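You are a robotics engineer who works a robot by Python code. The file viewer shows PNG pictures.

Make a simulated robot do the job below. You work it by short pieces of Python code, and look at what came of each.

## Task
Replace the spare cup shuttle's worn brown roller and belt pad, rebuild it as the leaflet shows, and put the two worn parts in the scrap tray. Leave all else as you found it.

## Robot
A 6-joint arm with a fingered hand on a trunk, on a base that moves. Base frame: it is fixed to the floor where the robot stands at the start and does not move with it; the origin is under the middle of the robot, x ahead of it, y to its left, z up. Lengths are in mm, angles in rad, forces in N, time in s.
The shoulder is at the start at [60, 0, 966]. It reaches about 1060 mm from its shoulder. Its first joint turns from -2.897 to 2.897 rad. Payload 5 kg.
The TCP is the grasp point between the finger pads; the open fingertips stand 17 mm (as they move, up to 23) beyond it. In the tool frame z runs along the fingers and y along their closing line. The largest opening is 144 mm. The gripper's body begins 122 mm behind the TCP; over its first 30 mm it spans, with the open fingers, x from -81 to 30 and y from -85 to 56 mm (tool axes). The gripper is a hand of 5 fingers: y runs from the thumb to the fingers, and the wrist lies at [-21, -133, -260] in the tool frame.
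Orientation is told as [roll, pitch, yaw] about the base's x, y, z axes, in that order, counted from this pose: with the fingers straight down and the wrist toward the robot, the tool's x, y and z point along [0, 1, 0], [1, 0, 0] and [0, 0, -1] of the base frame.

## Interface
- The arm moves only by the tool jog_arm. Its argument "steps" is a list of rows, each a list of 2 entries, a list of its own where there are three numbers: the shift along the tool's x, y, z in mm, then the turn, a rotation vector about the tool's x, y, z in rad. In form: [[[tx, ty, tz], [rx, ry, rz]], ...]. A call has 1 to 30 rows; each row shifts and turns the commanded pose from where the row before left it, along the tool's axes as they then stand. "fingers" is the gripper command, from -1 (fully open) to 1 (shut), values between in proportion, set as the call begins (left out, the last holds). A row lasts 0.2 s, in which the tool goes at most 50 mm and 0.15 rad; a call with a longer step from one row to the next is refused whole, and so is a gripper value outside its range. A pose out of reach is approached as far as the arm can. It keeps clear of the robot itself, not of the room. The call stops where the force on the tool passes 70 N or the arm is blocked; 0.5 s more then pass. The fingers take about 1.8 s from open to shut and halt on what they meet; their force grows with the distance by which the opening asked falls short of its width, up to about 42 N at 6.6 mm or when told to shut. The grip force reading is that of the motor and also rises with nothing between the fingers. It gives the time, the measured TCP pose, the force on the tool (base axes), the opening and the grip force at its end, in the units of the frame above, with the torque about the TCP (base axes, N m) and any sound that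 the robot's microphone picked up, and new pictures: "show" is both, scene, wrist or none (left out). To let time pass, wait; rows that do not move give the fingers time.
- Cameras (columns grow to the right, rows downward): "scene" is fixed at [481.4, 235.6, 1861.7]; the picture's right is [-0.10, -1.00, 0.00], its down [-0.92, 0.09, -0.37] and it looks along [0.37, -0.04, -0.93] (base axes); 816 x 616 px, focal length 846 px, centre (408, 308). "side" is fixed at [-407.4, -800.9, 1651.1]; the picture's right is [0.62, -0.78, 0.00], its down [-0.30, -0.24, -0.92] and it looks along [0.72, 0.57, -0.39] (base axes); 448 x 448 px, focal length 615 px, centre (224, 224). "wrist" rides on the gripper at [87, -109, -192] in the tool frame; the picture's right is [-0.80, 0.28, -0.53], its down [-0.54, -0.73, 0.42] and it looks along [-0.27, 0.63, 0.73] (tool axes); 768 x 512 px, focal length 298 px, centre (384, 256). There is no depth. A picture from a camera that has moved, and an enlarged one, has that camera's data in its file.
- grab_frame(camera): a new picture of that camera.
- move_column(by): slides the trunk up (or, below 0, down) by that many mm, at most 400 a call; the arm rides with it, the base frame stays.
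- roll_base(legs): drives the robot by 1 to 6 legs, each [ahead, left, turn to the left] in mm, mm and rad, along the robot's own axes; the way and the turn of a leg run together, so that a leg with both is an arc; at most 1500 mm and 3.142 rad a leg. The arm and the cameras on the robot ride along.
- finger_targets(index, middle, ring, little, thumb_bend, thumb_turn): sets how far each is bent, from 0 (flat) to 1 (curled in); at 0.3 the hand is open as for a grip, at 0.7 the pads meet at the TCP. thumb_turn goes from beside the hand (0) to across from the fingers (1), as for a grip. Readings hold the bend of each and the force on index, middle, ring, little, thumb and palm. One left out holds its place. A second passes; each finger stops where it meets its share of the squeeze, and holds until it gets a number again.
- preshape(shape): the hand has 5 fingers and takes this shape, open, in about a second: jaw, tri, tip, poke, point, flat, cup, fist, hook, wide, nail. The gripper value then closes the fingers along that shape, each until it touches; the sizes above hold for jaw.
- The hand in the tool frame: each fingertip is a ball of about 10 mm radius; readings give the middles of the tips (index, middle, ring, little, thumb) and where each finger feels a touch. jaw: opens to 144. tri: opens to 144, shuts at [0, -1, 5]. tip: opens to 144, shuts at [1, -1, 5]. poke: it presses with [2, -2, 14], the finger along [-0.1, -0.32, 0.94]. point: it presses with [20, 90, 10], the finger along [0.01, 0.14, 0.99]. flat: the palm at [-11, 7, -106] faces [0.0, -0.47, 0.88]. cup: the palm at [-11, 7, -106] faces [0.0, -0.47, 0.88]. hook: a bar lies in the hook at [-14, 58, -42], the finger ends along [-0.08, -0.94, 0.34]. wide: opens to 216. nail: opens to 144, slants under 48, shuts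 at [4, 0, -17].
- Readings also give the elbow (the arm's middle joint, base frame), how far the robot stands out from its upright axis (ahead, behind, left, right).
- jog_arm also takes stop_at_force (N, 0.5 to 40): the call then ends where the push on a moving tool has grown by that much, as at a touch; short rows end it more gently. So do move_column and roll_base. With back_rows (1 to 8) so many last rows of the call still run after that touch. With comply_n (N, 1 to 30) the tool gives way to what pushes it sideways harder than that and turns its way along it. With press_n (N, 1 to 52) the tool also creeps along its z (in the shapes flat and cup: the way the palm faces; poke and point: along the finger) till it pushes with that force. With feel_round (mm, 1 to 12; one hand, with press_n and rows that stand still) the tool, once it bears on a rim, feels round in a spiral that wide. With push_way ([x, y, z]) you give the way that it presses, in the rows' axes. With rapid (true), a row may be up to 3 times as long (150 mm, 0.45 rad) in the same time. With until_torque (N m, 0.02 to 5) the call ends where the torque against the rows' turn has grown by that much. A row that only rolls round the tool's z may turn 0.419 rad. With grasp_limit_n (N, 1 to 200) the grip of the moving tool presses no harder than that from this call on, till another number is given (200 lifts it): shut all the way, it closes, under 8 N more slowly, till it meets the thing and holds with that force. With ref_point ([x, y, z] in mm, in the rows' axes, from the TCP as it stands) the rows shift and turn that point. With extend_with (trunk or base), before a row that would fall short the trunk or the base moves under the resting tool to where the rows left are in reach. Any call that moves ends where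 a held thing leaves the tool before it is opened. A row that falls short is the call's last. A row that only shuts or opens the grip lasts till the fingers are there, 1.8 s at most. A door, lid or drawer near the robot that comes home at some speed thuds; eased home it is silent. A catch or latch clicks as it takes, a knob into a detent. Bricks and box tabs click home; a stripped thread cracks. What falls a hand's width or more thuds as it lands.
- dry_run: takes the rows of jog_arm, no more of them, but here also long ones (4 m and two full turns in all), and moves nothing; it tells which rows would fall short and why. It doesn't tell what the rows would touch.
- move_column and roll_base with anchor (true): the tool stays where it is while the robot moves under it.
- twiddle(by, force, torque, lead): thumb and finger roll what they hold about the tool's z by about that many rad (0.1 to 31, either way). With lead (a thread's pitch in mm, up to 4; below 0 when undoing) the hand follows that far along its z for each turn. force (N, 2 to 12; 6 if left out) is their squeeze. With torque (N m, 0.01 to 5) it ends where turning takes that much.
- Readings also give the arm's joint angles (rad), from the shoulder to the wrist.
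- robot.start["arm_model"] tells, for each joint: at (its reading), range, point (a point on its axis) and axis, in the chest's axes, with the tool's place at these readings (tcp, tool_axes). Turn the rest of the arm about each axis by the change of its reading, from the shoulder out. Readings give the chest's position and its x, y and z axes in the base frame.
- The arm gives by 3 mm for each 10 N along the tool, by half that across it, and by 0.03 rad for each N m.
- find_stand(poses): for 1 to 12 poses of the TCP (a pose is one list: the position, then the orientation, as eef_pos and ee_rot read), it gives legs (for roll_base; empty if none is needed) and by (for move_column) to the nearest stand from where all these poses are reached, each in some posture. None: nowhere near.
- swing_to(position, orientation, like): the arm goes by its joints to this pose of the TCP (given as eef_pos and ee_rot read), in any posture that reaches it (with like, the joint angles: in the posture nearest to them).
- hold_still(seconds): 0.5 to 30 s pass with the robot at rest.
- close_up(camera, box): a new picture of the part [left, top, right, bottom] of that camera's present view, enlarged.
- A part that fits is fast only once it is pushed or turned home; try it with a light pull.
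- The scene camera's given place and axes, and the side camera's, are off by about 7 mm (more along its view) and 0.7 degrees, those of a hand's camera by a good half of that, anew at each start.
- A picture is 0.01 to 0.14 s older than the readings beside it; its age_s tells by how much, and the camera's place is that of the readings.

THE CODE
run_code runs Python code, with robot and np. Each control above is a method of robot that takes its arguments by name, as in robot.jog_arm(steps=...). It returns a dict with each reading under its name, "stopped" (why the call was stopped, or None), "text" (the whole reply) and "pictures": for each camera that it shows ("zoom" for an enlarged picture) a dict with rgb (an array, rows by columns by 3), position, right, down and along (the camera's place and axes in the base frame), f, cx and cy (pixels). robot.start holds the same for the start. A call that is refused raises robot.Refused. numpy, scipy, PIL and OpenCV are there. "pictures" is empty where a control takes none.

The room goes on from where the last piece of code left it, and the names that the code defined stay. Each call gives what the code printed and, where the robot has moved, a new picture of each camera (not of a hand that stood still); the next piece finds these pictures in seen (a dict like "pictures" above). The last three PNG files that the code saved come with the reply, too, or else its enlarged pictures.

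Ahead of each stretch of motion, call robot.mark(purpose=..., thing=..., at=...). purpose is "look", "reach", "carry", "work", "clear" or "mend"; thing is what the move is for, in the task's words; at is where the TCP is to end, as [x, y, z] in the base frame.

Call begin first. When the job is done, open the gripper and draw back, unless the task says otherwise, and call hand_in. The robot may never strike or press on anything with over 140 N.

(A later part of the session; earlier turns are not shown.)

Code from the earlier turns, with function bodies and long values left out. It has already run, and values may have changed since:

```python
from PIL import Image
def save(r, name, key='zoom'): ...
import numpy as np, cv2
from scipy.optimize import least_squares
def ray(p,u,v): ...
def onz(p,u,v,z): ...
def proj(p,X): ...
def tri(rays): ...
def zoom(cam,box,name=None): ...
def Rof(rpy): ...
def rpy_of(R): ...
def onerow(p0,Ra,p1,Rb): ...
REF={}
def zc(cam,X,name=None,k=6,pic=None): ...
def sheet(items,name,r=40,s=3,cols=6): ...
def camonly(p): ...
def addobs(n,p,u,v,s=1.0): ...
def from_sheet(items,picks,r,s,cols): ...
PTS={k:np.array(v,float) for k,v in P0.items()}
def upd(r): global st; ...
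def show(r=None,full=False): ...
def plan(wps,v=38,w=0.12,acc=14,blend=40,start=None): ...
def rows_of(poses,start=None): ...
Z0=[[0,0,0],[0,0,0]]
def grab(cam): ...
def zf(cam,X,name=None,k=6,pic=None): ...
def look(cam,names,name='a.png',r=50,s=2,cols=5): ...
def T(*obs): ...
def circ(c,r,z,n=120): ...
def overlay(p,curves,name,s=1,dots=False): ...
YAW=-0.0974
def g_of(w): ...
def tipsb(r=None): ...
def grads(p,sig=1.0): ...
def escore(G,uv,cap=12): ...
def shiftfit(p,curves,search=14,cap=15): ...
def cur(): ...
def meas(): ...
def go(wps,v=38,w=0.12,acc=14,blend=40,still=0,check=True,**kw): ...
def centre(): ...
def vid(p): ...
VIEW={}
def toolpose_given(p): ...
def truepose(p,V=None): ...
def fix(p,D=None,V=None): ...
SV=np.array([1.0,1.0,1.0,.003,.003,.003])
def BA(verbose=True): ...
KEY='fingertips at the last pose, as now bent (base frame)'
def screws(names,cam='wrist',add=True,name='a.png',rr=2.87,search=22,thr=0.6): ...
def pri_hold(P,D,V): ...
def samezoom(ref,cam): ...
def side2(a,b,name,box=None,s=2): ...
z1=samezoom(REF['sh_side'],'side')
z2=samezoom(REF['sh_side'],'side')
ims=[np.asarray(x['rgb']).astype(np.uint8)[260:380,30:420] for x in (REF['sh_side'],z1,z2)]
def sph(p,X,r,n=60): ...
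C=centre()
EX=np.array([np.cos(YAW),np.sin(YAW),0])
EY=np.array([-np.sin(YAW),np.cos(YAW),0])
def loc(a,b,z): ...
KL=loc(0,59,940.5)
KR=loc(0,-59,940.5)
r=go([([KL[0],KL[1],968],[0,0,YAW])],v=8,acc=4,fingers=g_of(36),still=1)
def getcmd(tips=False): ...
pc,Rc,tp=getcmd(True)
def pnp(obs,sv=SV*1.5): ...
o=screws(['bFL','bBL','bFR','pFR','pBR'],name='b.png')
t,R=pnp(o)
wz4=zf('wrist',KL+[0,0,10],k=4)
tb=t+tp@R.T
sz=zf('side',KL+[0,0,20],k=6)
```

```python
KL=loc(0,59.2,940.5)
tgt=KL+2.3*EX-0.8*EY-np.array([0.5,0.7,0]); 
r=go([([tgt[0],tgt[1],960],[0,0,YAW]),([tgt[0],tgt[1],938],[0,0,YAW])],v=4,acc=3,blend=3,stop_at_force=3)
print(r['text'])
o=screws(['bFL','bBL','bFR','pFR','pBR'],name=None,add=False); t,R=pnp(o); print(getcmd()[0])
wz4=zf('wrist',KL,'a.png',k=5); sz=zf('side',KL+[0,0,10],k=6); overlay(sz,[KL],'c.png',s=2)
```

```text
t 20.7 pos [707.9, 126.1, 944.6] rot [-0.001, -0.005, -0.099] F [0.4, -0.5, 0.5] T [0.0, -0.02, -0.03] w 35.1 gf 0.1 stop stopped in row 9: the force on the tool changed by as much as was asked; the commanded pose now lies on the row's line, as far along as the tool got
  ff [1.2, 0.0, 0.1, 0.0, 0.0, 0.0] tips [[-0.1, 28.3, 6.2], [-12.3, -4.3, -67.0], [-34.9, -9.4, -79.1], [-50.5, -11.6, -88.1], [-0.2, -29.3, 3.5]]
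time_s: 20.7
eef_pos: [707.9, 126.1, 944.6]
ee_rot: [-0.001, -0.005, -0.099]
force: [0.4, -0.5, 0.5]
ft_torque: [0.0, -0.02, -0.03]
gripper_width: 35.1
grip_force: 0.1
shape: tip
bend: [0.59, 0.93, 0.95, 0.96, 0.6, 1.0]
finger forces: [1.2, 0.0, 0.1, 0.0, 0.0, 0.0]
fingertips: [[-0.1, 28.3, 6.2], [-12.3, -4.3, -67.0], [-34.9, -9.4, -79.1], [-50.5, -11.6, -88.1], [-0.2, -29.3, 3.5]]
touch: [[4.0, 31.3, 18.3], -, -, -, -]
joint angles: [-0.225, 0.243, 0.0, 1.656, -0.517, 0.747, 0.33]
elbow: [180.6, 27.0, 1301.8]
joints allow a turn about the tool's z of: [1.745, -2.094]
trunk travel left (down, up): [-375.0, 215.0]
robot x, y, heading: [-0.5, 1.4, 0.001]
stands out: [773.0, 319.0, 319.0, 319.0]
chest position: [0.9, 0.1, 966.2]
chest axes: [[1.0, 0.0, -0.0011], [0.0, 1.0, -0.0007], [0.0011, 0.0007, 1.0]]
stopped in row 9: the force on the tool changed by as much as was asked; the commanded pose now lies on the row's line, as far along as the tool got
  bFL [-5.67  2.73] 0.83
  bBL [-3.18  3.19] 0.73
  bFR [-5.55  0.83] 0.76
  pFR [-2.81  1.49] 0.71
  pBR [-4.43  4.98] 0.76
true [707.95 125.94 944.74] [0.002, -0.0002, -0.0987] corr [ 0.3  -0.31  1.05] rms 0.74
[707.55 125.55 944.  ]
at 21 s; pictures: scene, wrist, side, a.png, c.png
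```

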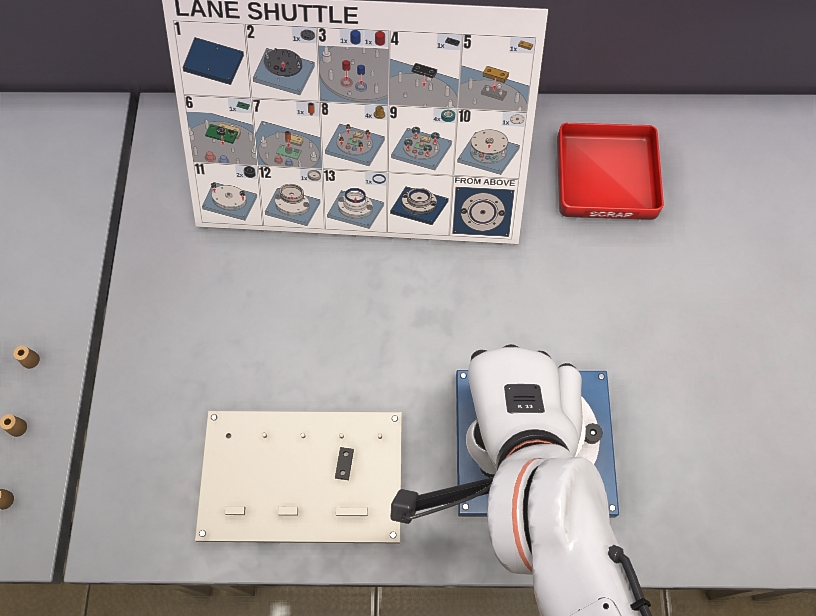

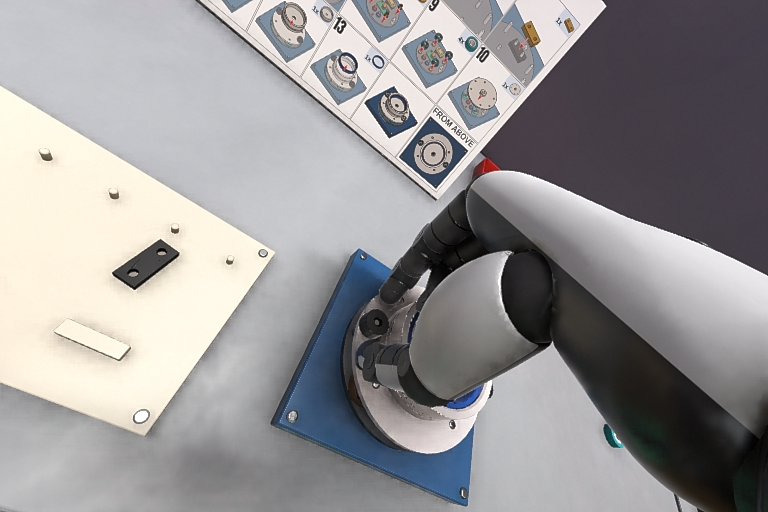

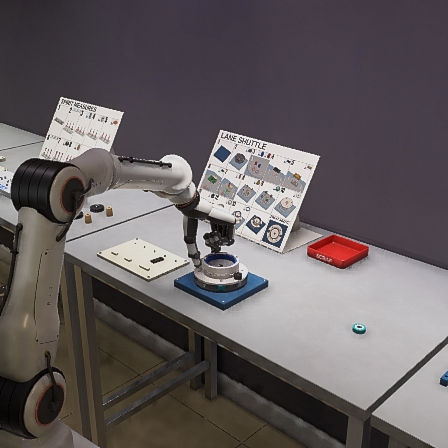

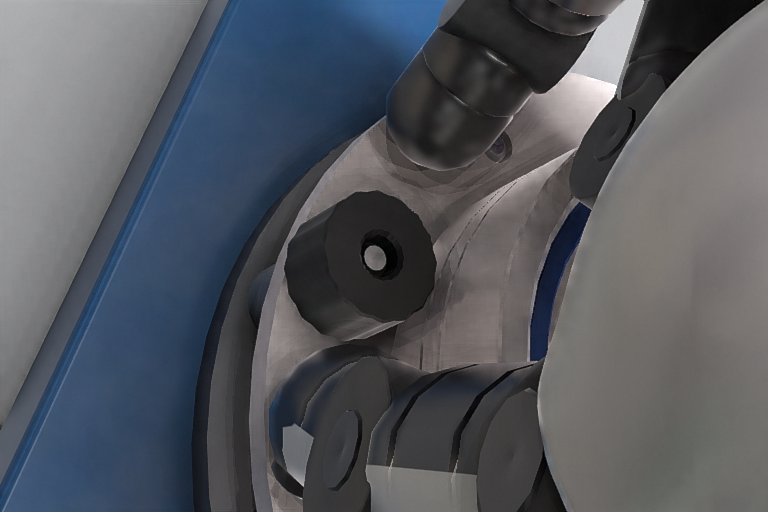

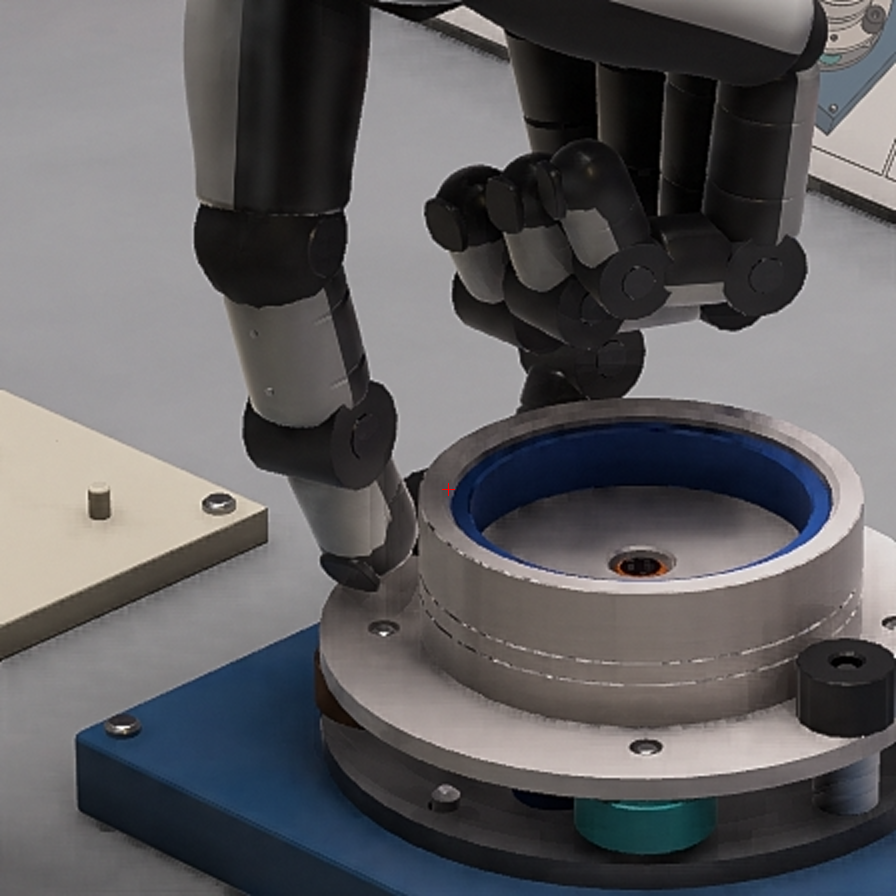

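```python
r=upd(robot.jog_arm(steps=[[[0.4,-1.0,0],[0,0,0]]]+[Z0]*7,fingers=1,grasp_limit_n=10)); show(r); print(r.get('touch'),r['mean force'])
wz4=zf('wrist',KL,'a.png',k=6); sz=zf('side',KL+[0,0,10],k=6); overlay(sz,[],'c.png',s=2)
```

```text
t 22.8 pos [706.6, 125.6, 943.6] rot [-0.001, -0.003, -0.099] F [0.6, -1.3, 1.8] T [0.0, 0.02, 0.0] w 14.0 gf 6.5 stop None
  ff [5.1, 0.0, 0.1, 0.0, 5.0, 0.0] tips [[2.3, 15.0, 5.7], [-11.9, -3.7, -82.0], [-35.7, -7.7, -90.6], [-52.0, -8.6, -98.0], [-0.5, -18.3, 3.6]]
[[3.4, 8.7, 6.0], None, None, None, [2.5, -10.5, 5.3]] [0.8, -0.88, 1.46]
at 23 s; pictures: scene, wrist, side, a.png, c.png
```

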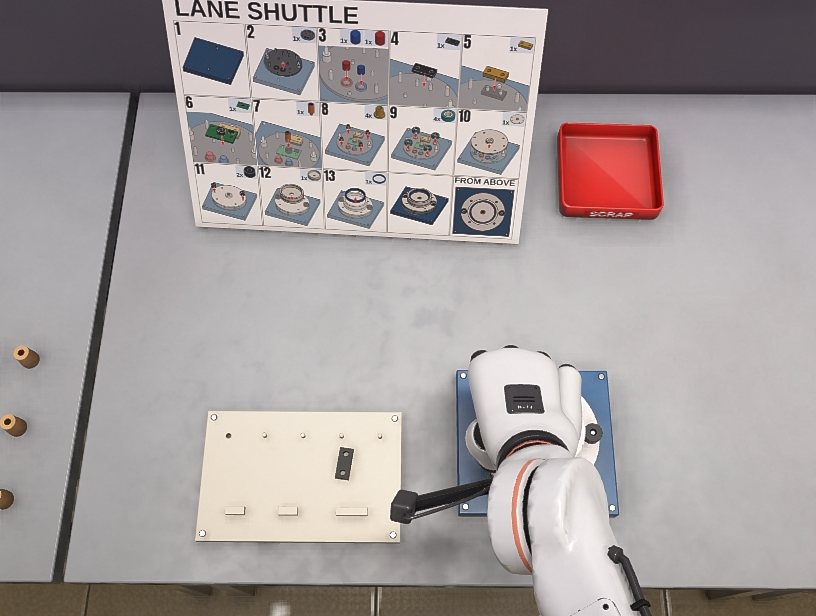

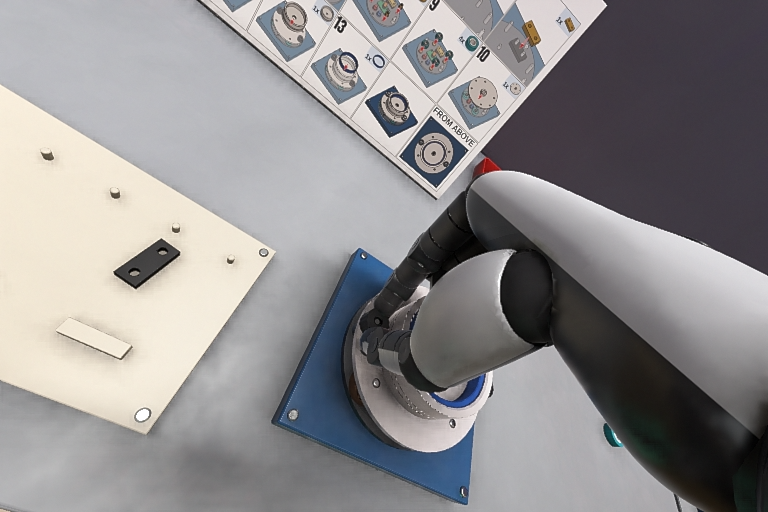

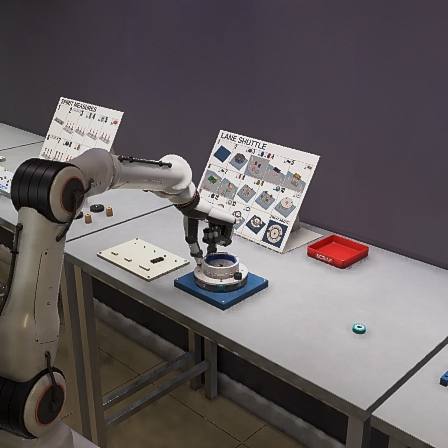

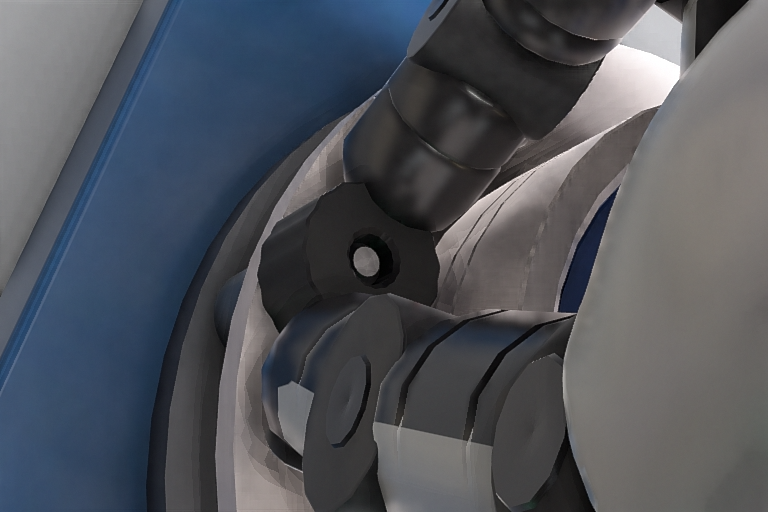

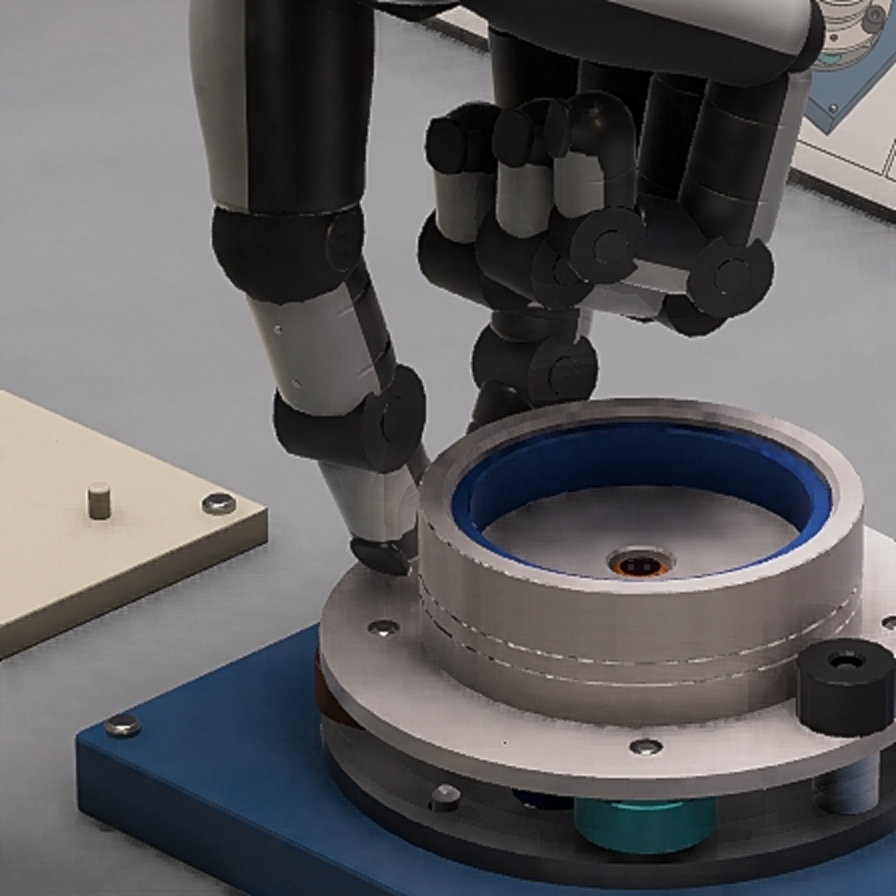

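```python
o=screws(['bFL','bBL','bFR','pFR','pBR'],name=None,add=False); t,R=pnp(o); print('knob in tool',R.T@(KL-t)); KL_GRIP=dict(cmd=getcmd(),true=(t,R))
za=zf('wrist',KL,k=6); sa=zf('side',KL+[0,0,-10],k=6)
robot.mark(purpose='work',thing='left knob',at=[706.5,125.6,949])
r=upd(robot.jog_arm(steps=[[[0,0,-1.5],[0,0,0]]]*3+[Z0,Z0],stop_at_force=4.5)); show(r); print(r.get('touch'),r.get('mean force'))
wz4=zf('wrist',KL,'a.png',k=6); sb=samezoom(sa,'side'); side2(sa,sb,'c.png',[120,150,448,400],2.5)
```

```text
bFL [-5.6   2.54] 0.82
  bBL [-3.06  2.93] 0.72
  bFR [-5.37  0.87] 0.76
  pFR [-3.17  1.75] 0.7
  pBR [-4.34  4.65] 0.77
true [707.19 126.16 944.7 ] [0.0014, 0.0015, -0.0992] corr [ 0.31 -0.32  0.97] rms 0.65
knob in tool [ 0.97 -1.48  4.2 ]
t 24.3 pos [707.5, 126.3, 949.4] rot [0.0, -0.005, -0.099] F [0.5, -2.1, 3.0] T [-0.03, 0.02, 0.01] w 15.8 gf 5.0 stop None
  ff [2.9, 0.0, 0.0, 0.0, 2.4, 0.0] tips [[1.2, 12.8, 5.0], [-11.4, -4.2, -79.6], [-35.9, -6.7, -89.6], [-51.9, -8.5, -98.0], [0.3, -16.9, 3.1]]
[[2.0, 9.2, 11.5], None, None, None, [1.8, -11.5, 10.6]] [0.19, -1.04, 2.21]
at 24 s; pictures: scene, wrist, side, a.png, c.png
```

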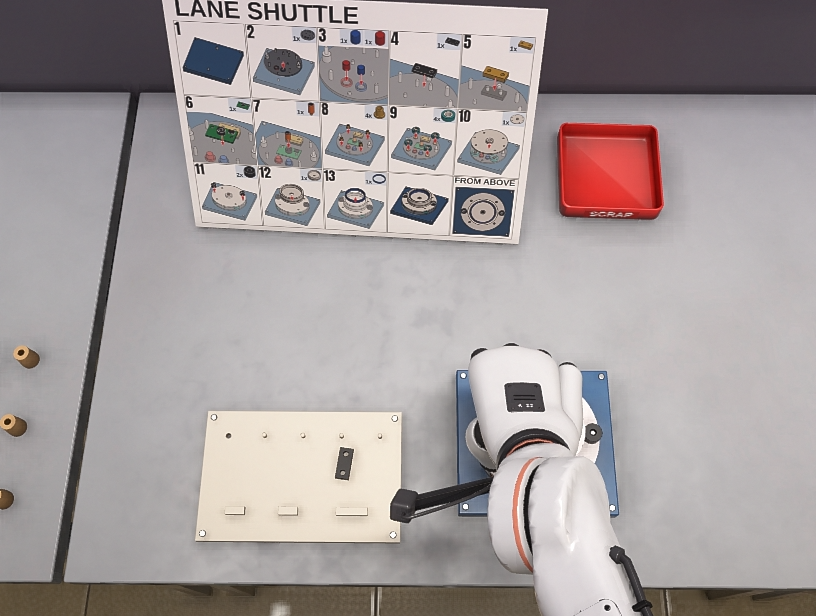

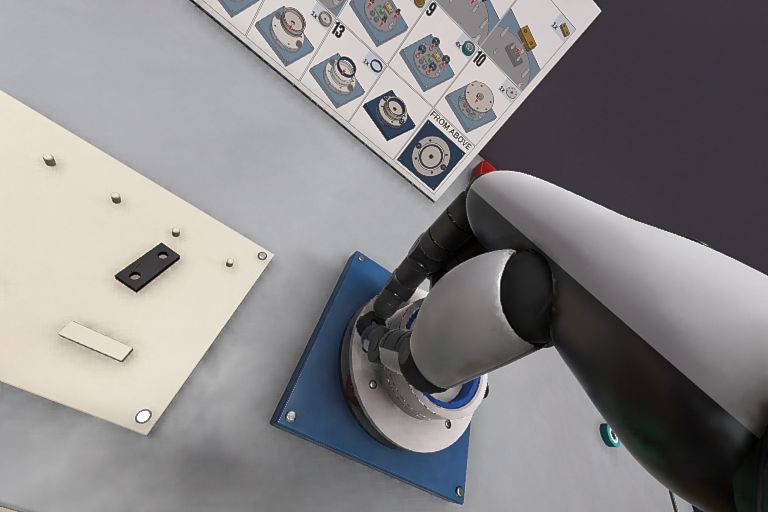

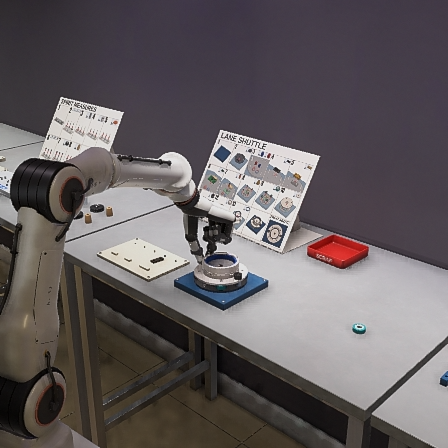

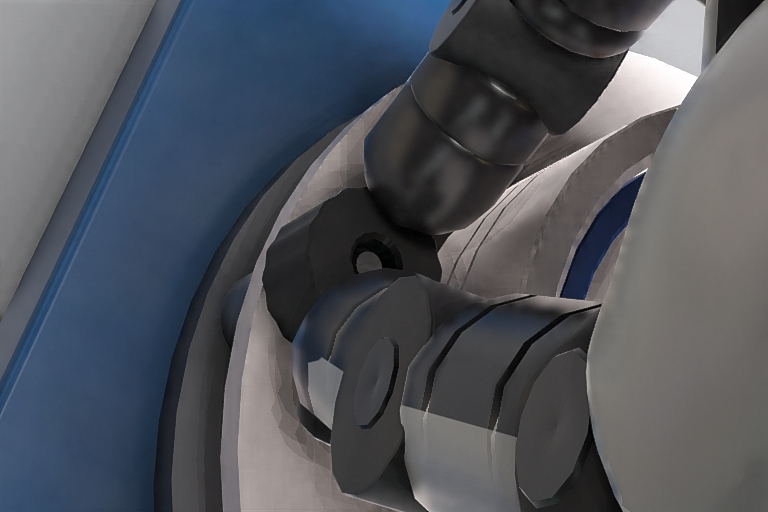

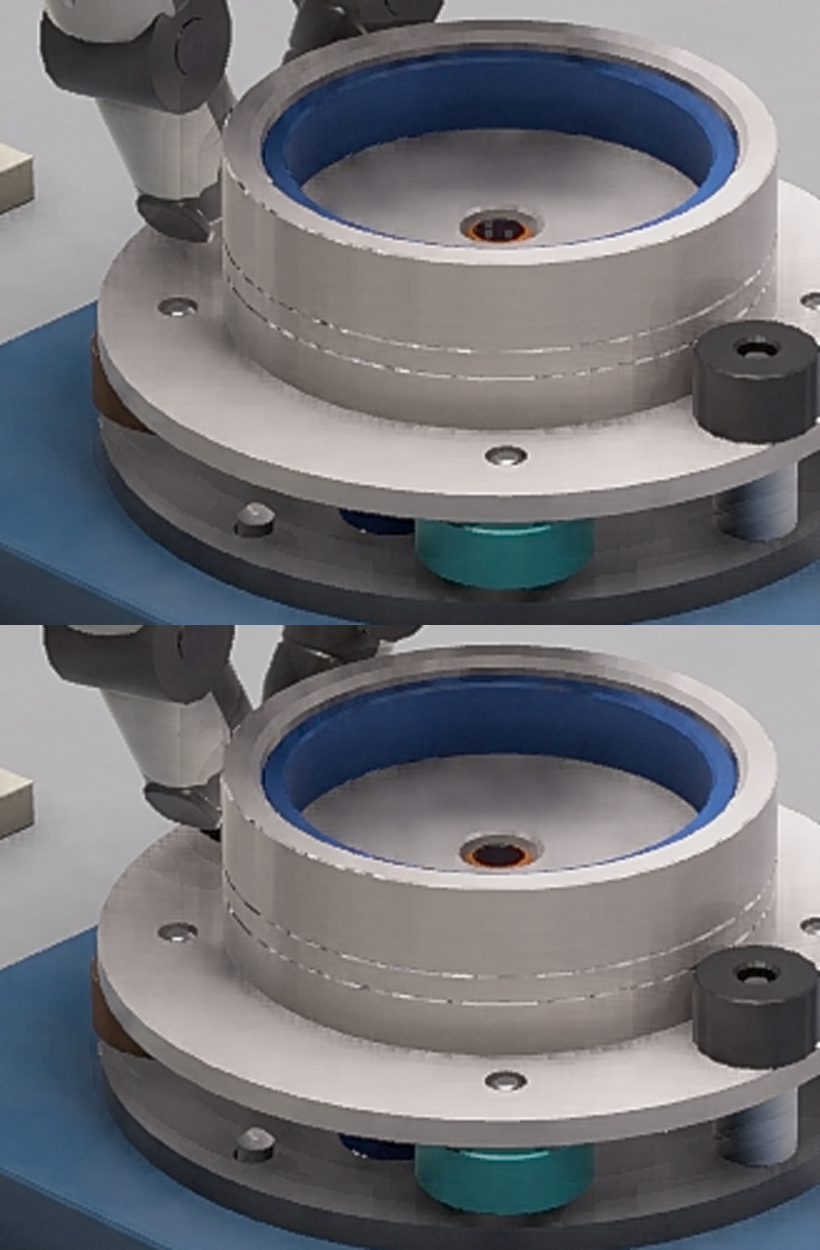

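```python
robot.mark(purpose='reach',thing='left knob',at=[706.5,126.5,930])
r=upd(robot.preshape(shape='nail')); show(r)
r=upd(robot.jog_arm(steps=[[[0,0,-1],[0,0,0]]]+[Z0]*9,fingers=g_of(32))); show(r)
print(getcmd(True))
wz4=zf('wrist',KL+[0,0,10],'a.png',k=4); sz=zf('side',KL+[0,0,20],k=6); overlay(sz,[],'c.png',s=2)
```

```text
t 25.2 pos [707.3, 126.9, 947.2] rot [-0.001, -0.003, -0.099] F [-0.1, -1.2, -0.2] T [0.0, -0.02, 0.0] w 137.8 gf 0.0 stop None
  ff [0.0, 0.0, 0.0, 0.0, 0.0, 0.0] tips [[-0.2, 79.7, 3.6], [-12.1, -5.8, -67.6], [-36.3, -9.7, -79.8], [-50.7, -12.3, -88.9], [0.0, -81.3, 3.2]]
t 27.8 pos [706.6, 125.3, 949.7] rot [-0.001, -0.003, -0.099] F [0.2, -0.4, 0.2] T [0.0, -0.01, -0.01] w 33.7 gf 0.1 stop None
  ff [0.1, 0.0, 0.1, 0.0, 0.0, 0.1] tips [[2.6, 25.4, -15.4], [-12.6, -6.1, -66.9], [-34.9, -10.0, -78.6], [-50.9, -11.8, -89.1], [3.4, -28.4, -17.7]]
(array([706.55, 126.2 , 949.  ]), array([[ 0.1,  1. , -0. ],
       [ 1. , -0.1, -0. ],
       [-0. ,  0. , -1. ]]), array([[  2.91,  24.95, -16.  ],
       [-12.19,  -6.06, -67.  ],
       [-35.  ,  -9.85, -79.  ],
       [-50.95, -11.98, -88.  ],
       [  2.76, -27.95, -18.  ]]))
at 28 s; pictures: scene, wrist, side, a.png, c.png
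```

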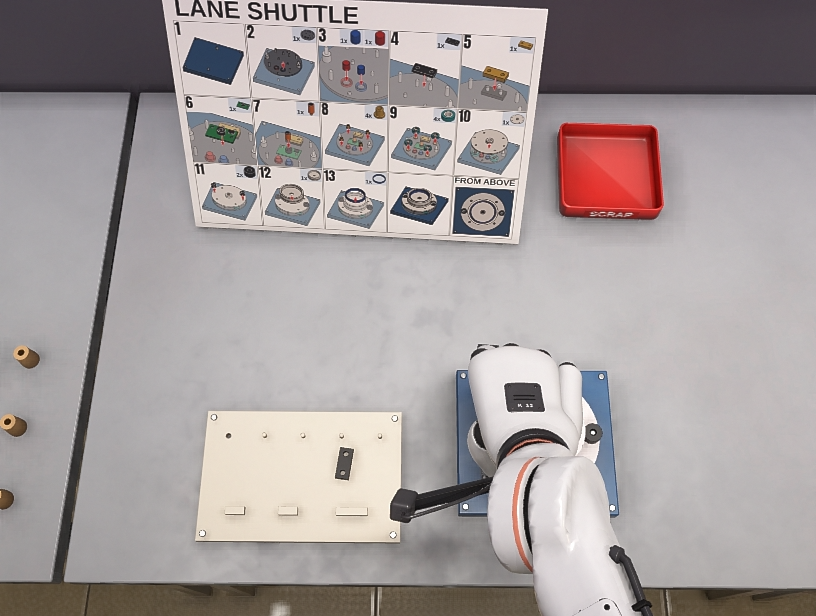

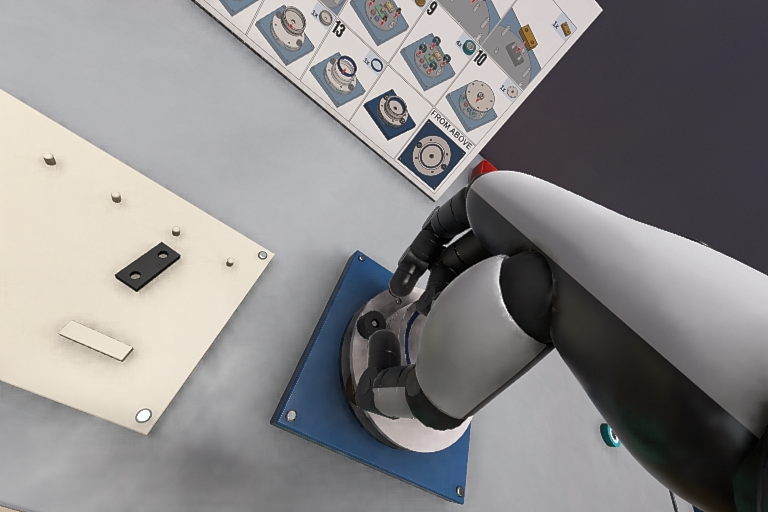

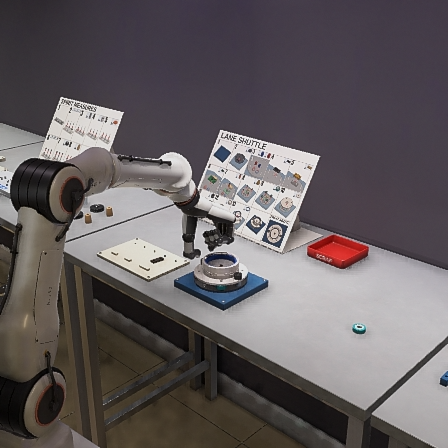

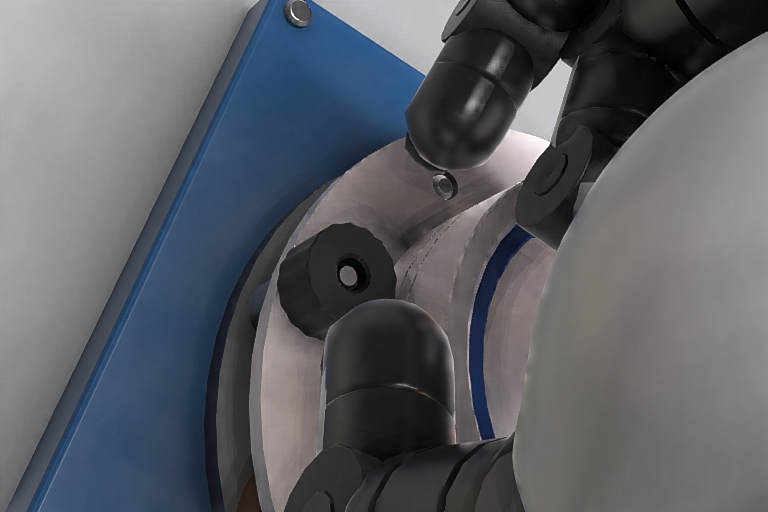

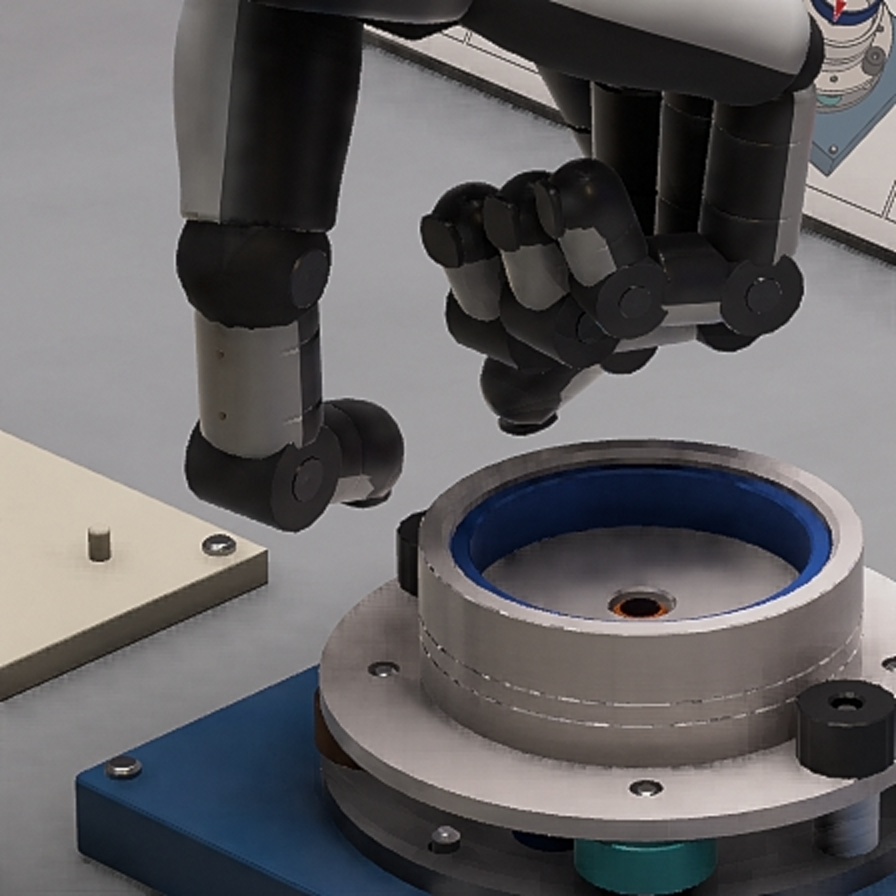

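```python
r=upd(robot.jog_arm(steps=[[[-1.0,0,3],[0,0,0]],[[-0.6,0,4],[0,0,0]]]+[[[0,0,4],[0,0,0]]]*3+[[[0,0,2],[0,0,0]]]*7,stop_at_force=3)); show(r); print(r.get('touch'))
wz4=zf('wrist',KL+[0,0,5],'a.png',k=4); sz=zf('side',KL+[0,0,10],k=6); overlay(sz,[],'c.png',s=2)
```

```text
t 30.3 pos [708.0, 123.6, 924.4] rot [-0.001, -0.003, -0.099] F [0.0, 0.0, 1.3] T [-0.02, 0.0, -0.02] w 32.4 gf 0.1 stop stopped in row 10: the force on the tool changed by as much as was asked; the commanded pose now lies on the row's line, as far along as the tool got
  ff [0.0, 1.4, 0.0, 0.0, 0.1, 0.0] tips [[2.9, 26.8, -16.0], [-12.7, -5.0, -67.3], [-34.2, -9.9, -77.8], [-50.9, -11.8, -89.1], [2.9, -27.4, -18.0]]
[None, [-14.7, 14.7, -32.7], None, None, None]
at 30 s; pictures: scene, wrist, side, a.png, c.png
```

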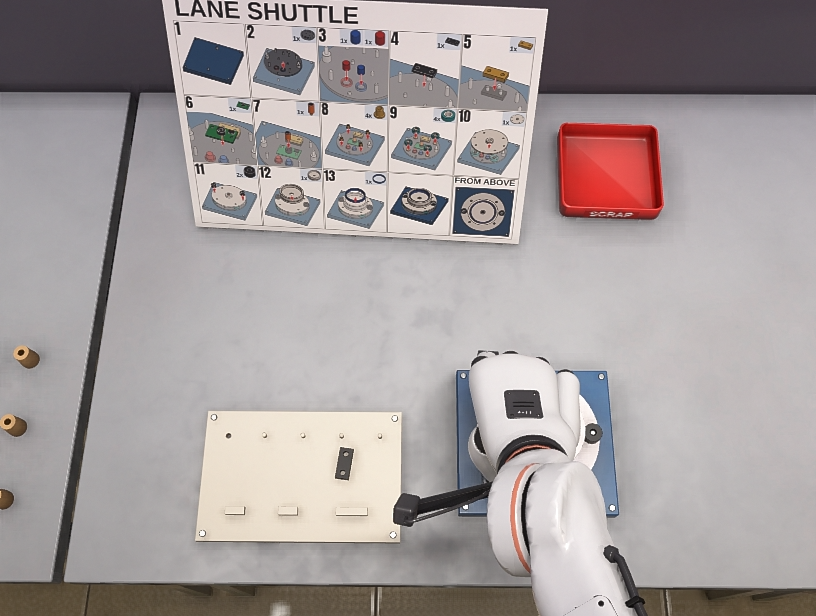

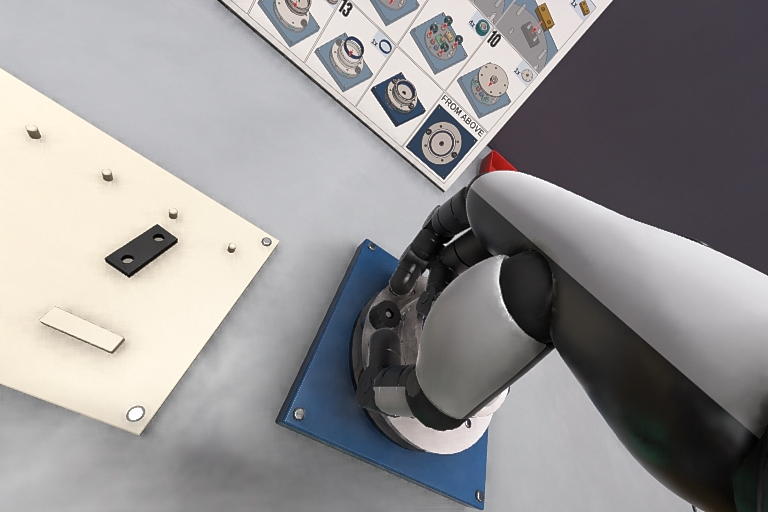

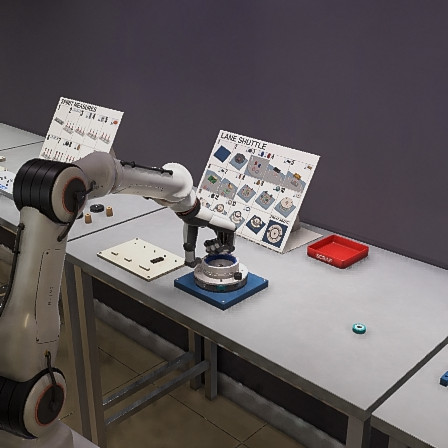

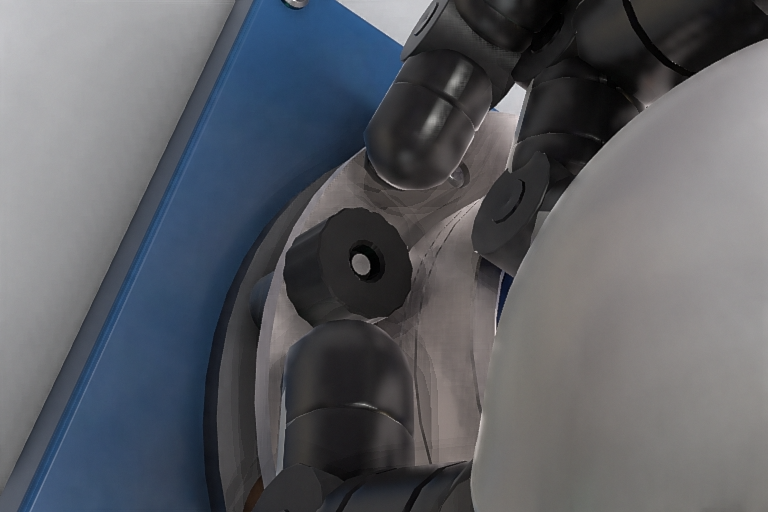

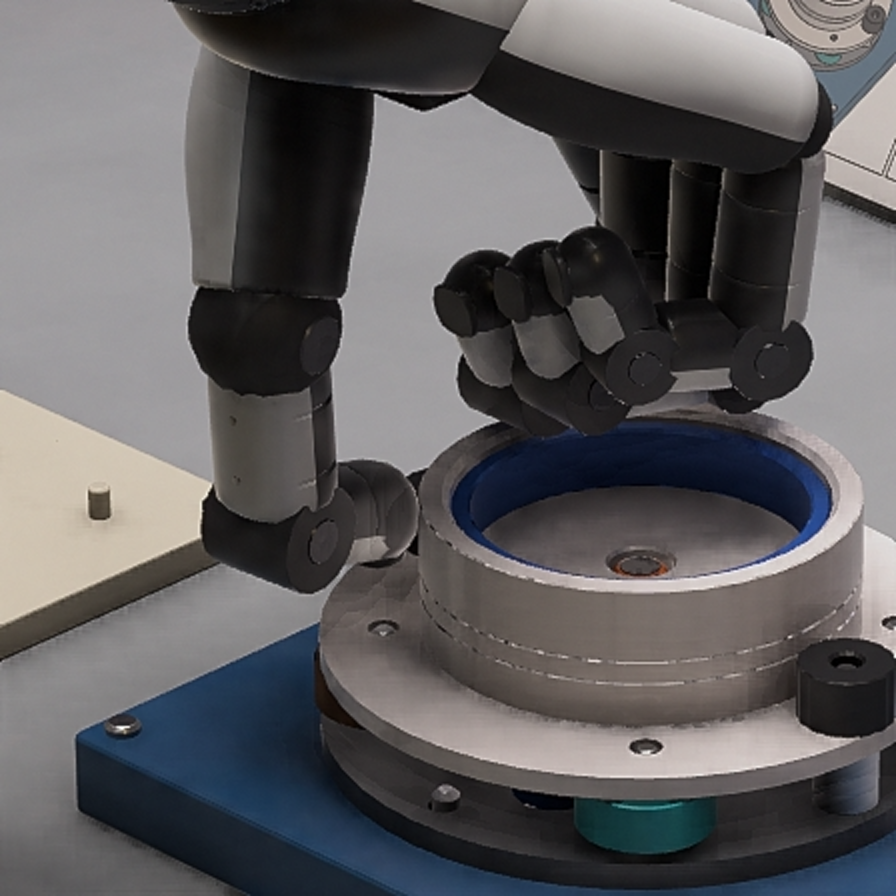

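```python
r=upd(robot.jog_arm(steps=[Z0]*9,fingers=1,grasp_limit_n=8,press_n=2)); show(r); print(r.get('touch'),r.get('mean force'))
wz4=zf('wrist',KL,'a.png',k=6); sz=zf('side',KL+[0,0,10],k=6); overlay(sz,[],'c.png',s=2)
```

```text
t 33.7 pos [706.9, 124.1, 923.3] rot [0.0, -0.003, -0.099] F [0.9, -1.8, 3.3] T [0.01, 0.01, 0.01] w 15.6 gf 8.6 stop None
  ff [5.8, 0.7, 0.0, 0.0, 6.1, 0.0] tips [[5.2, 16.3, -15.7], [-11.7, -2.8, -83.4], [-35.1, -6.0, -93.1], [-53.6, -8.5, -99.7], [3.0, -20.0, -19.2]]
[[4.8, 8.6, -15.4], [-21.0, 30.9, -33.9], None, None, [3.2, -12.4, -14.5]] [0.69, -1.48, 2.34]
at 34 s; pictures: scene, wrist, side, a.png, c.png
```

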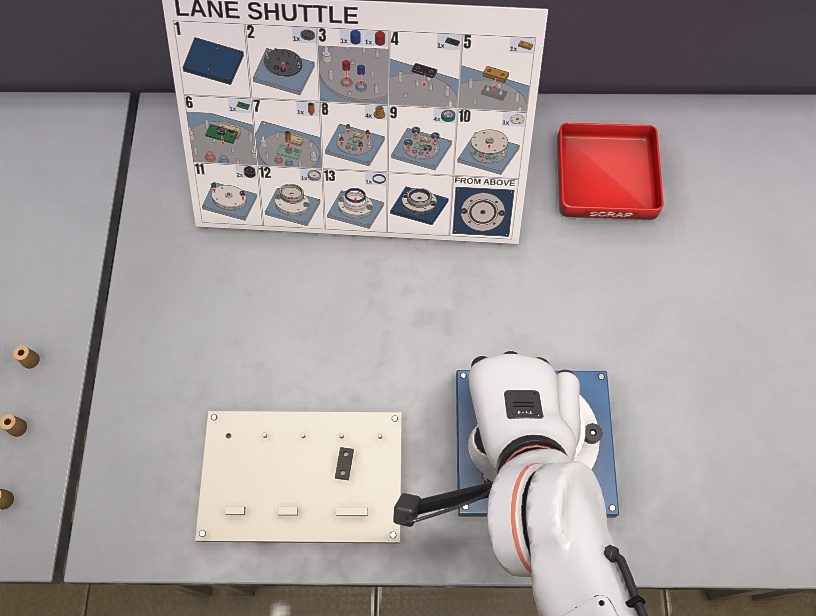

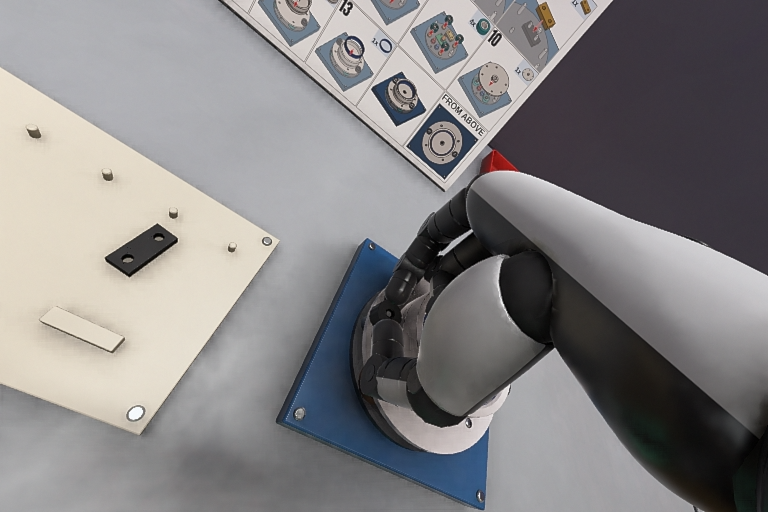

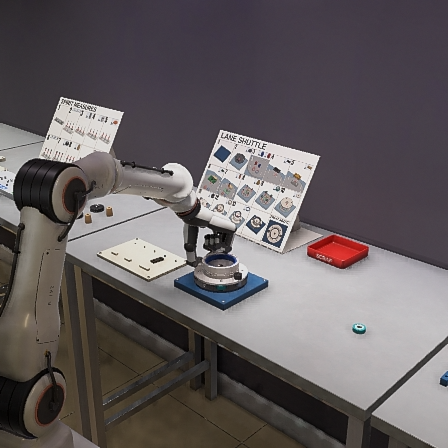

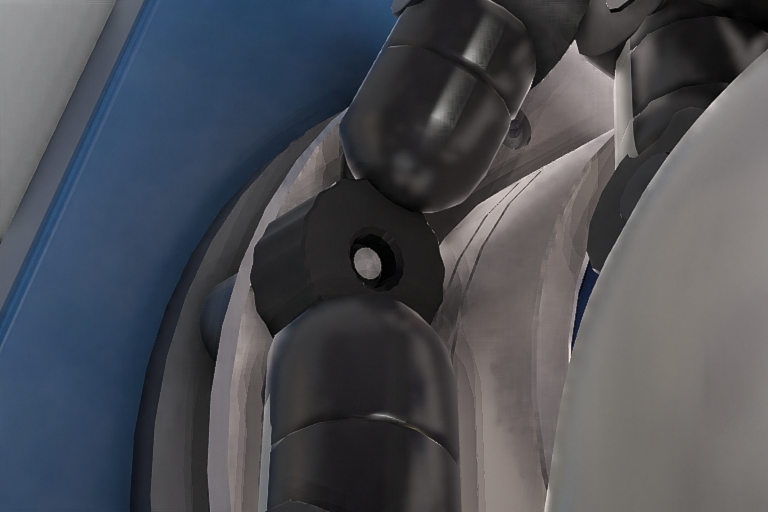

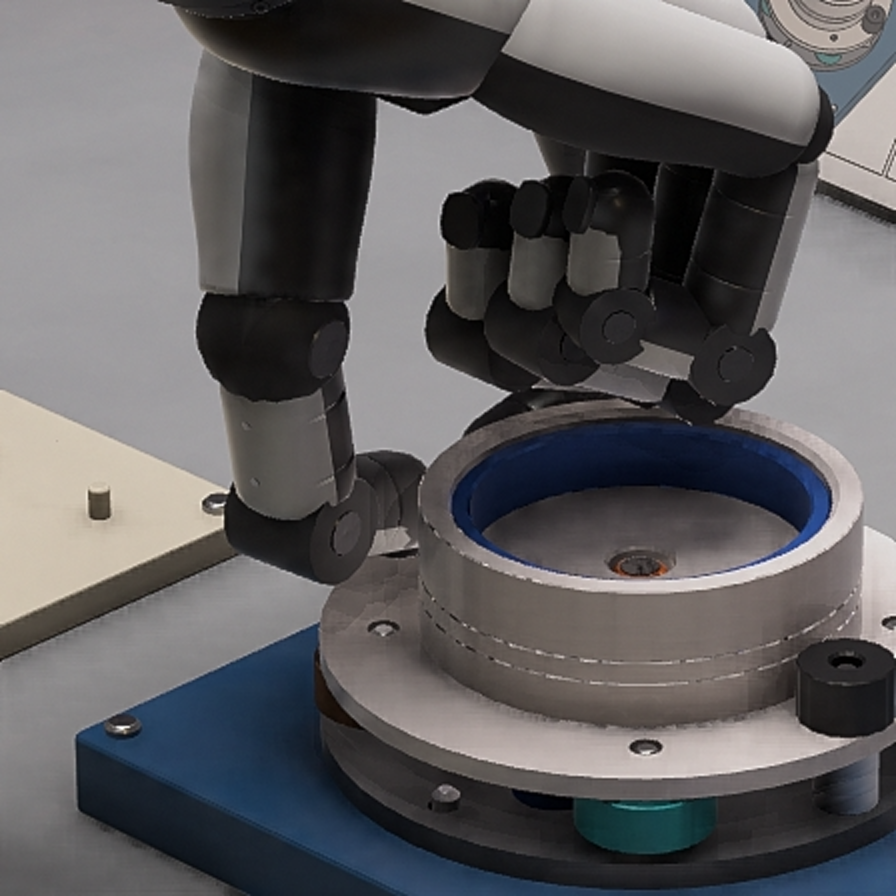

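```python
za=zf('wrist',KL,k=6); sa=zf('side',KL+[0,0,10],k=6); print(za['position'])
robot.mark(purpose='work',thing='left knob',at=[707,124,924])
r=upd(robot.twiddle(by=-3.2,force=6,lead=-1.0)); print(r['text'])
zb_=zf('wrist',KL,k=6); side2(za,zb_,'a.png',[200,130,560,380],2.5)
```

```text
[ 607.3  221.3 1115.3]
time_s: 53.2
eef_pos: [688.8, 143.6, 929.0]
ee_rot: [-0.059, 0.017, 0.982]
force: [-0.8, 1.3, -0.6]
mean force: [-2.0, 0.86, -0.48]
ft_torque: [-0.03, -0.04, -0.04]
gripper_width: 0.0
grip_force: 29.4
shape: nail
bend: [0.76, 1.0, 1.0, 1.0, 0.57, 1.0]
finger forces: [0.0, 0.1, 0.0, 0.1, 1.7, 0.0]
fingertips: [[6.6, 4.4, -15.4], [-12.2, -2.9, -84.3], [-35.5, -5.9, -92.9], [-53.0, -8.0, -100.9], [4.2, -9.1, -19.0]]
touch: [-, -, -, -, [-10.8, -42.1, -28.0]]
joint angles: [-0.059, 0.356, 0.0, 1.536, 0.323, 1.044, -1.524]
elbow: [220.5, 8.0, 1284.1]
trunk travel left (down, up): [-375.0, 215.0]
robot x, y, heading: [-0.5, 1.4, 0.001]
stands out: [775.0, 319.0, 319.0, 319.0]
chest position: [1.0, 0.1, 966.3]
chest axes: [[1.0, 0.0, -0.0012], [0.0, 1.0, -0.0007], [0.0012, 0.0007, 1.0]]
fingers rolled: -0.733
strokes: 2
stopped: the grip shut on nothing
at 53 s; pictures: scene, wrist, side, a.png
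```

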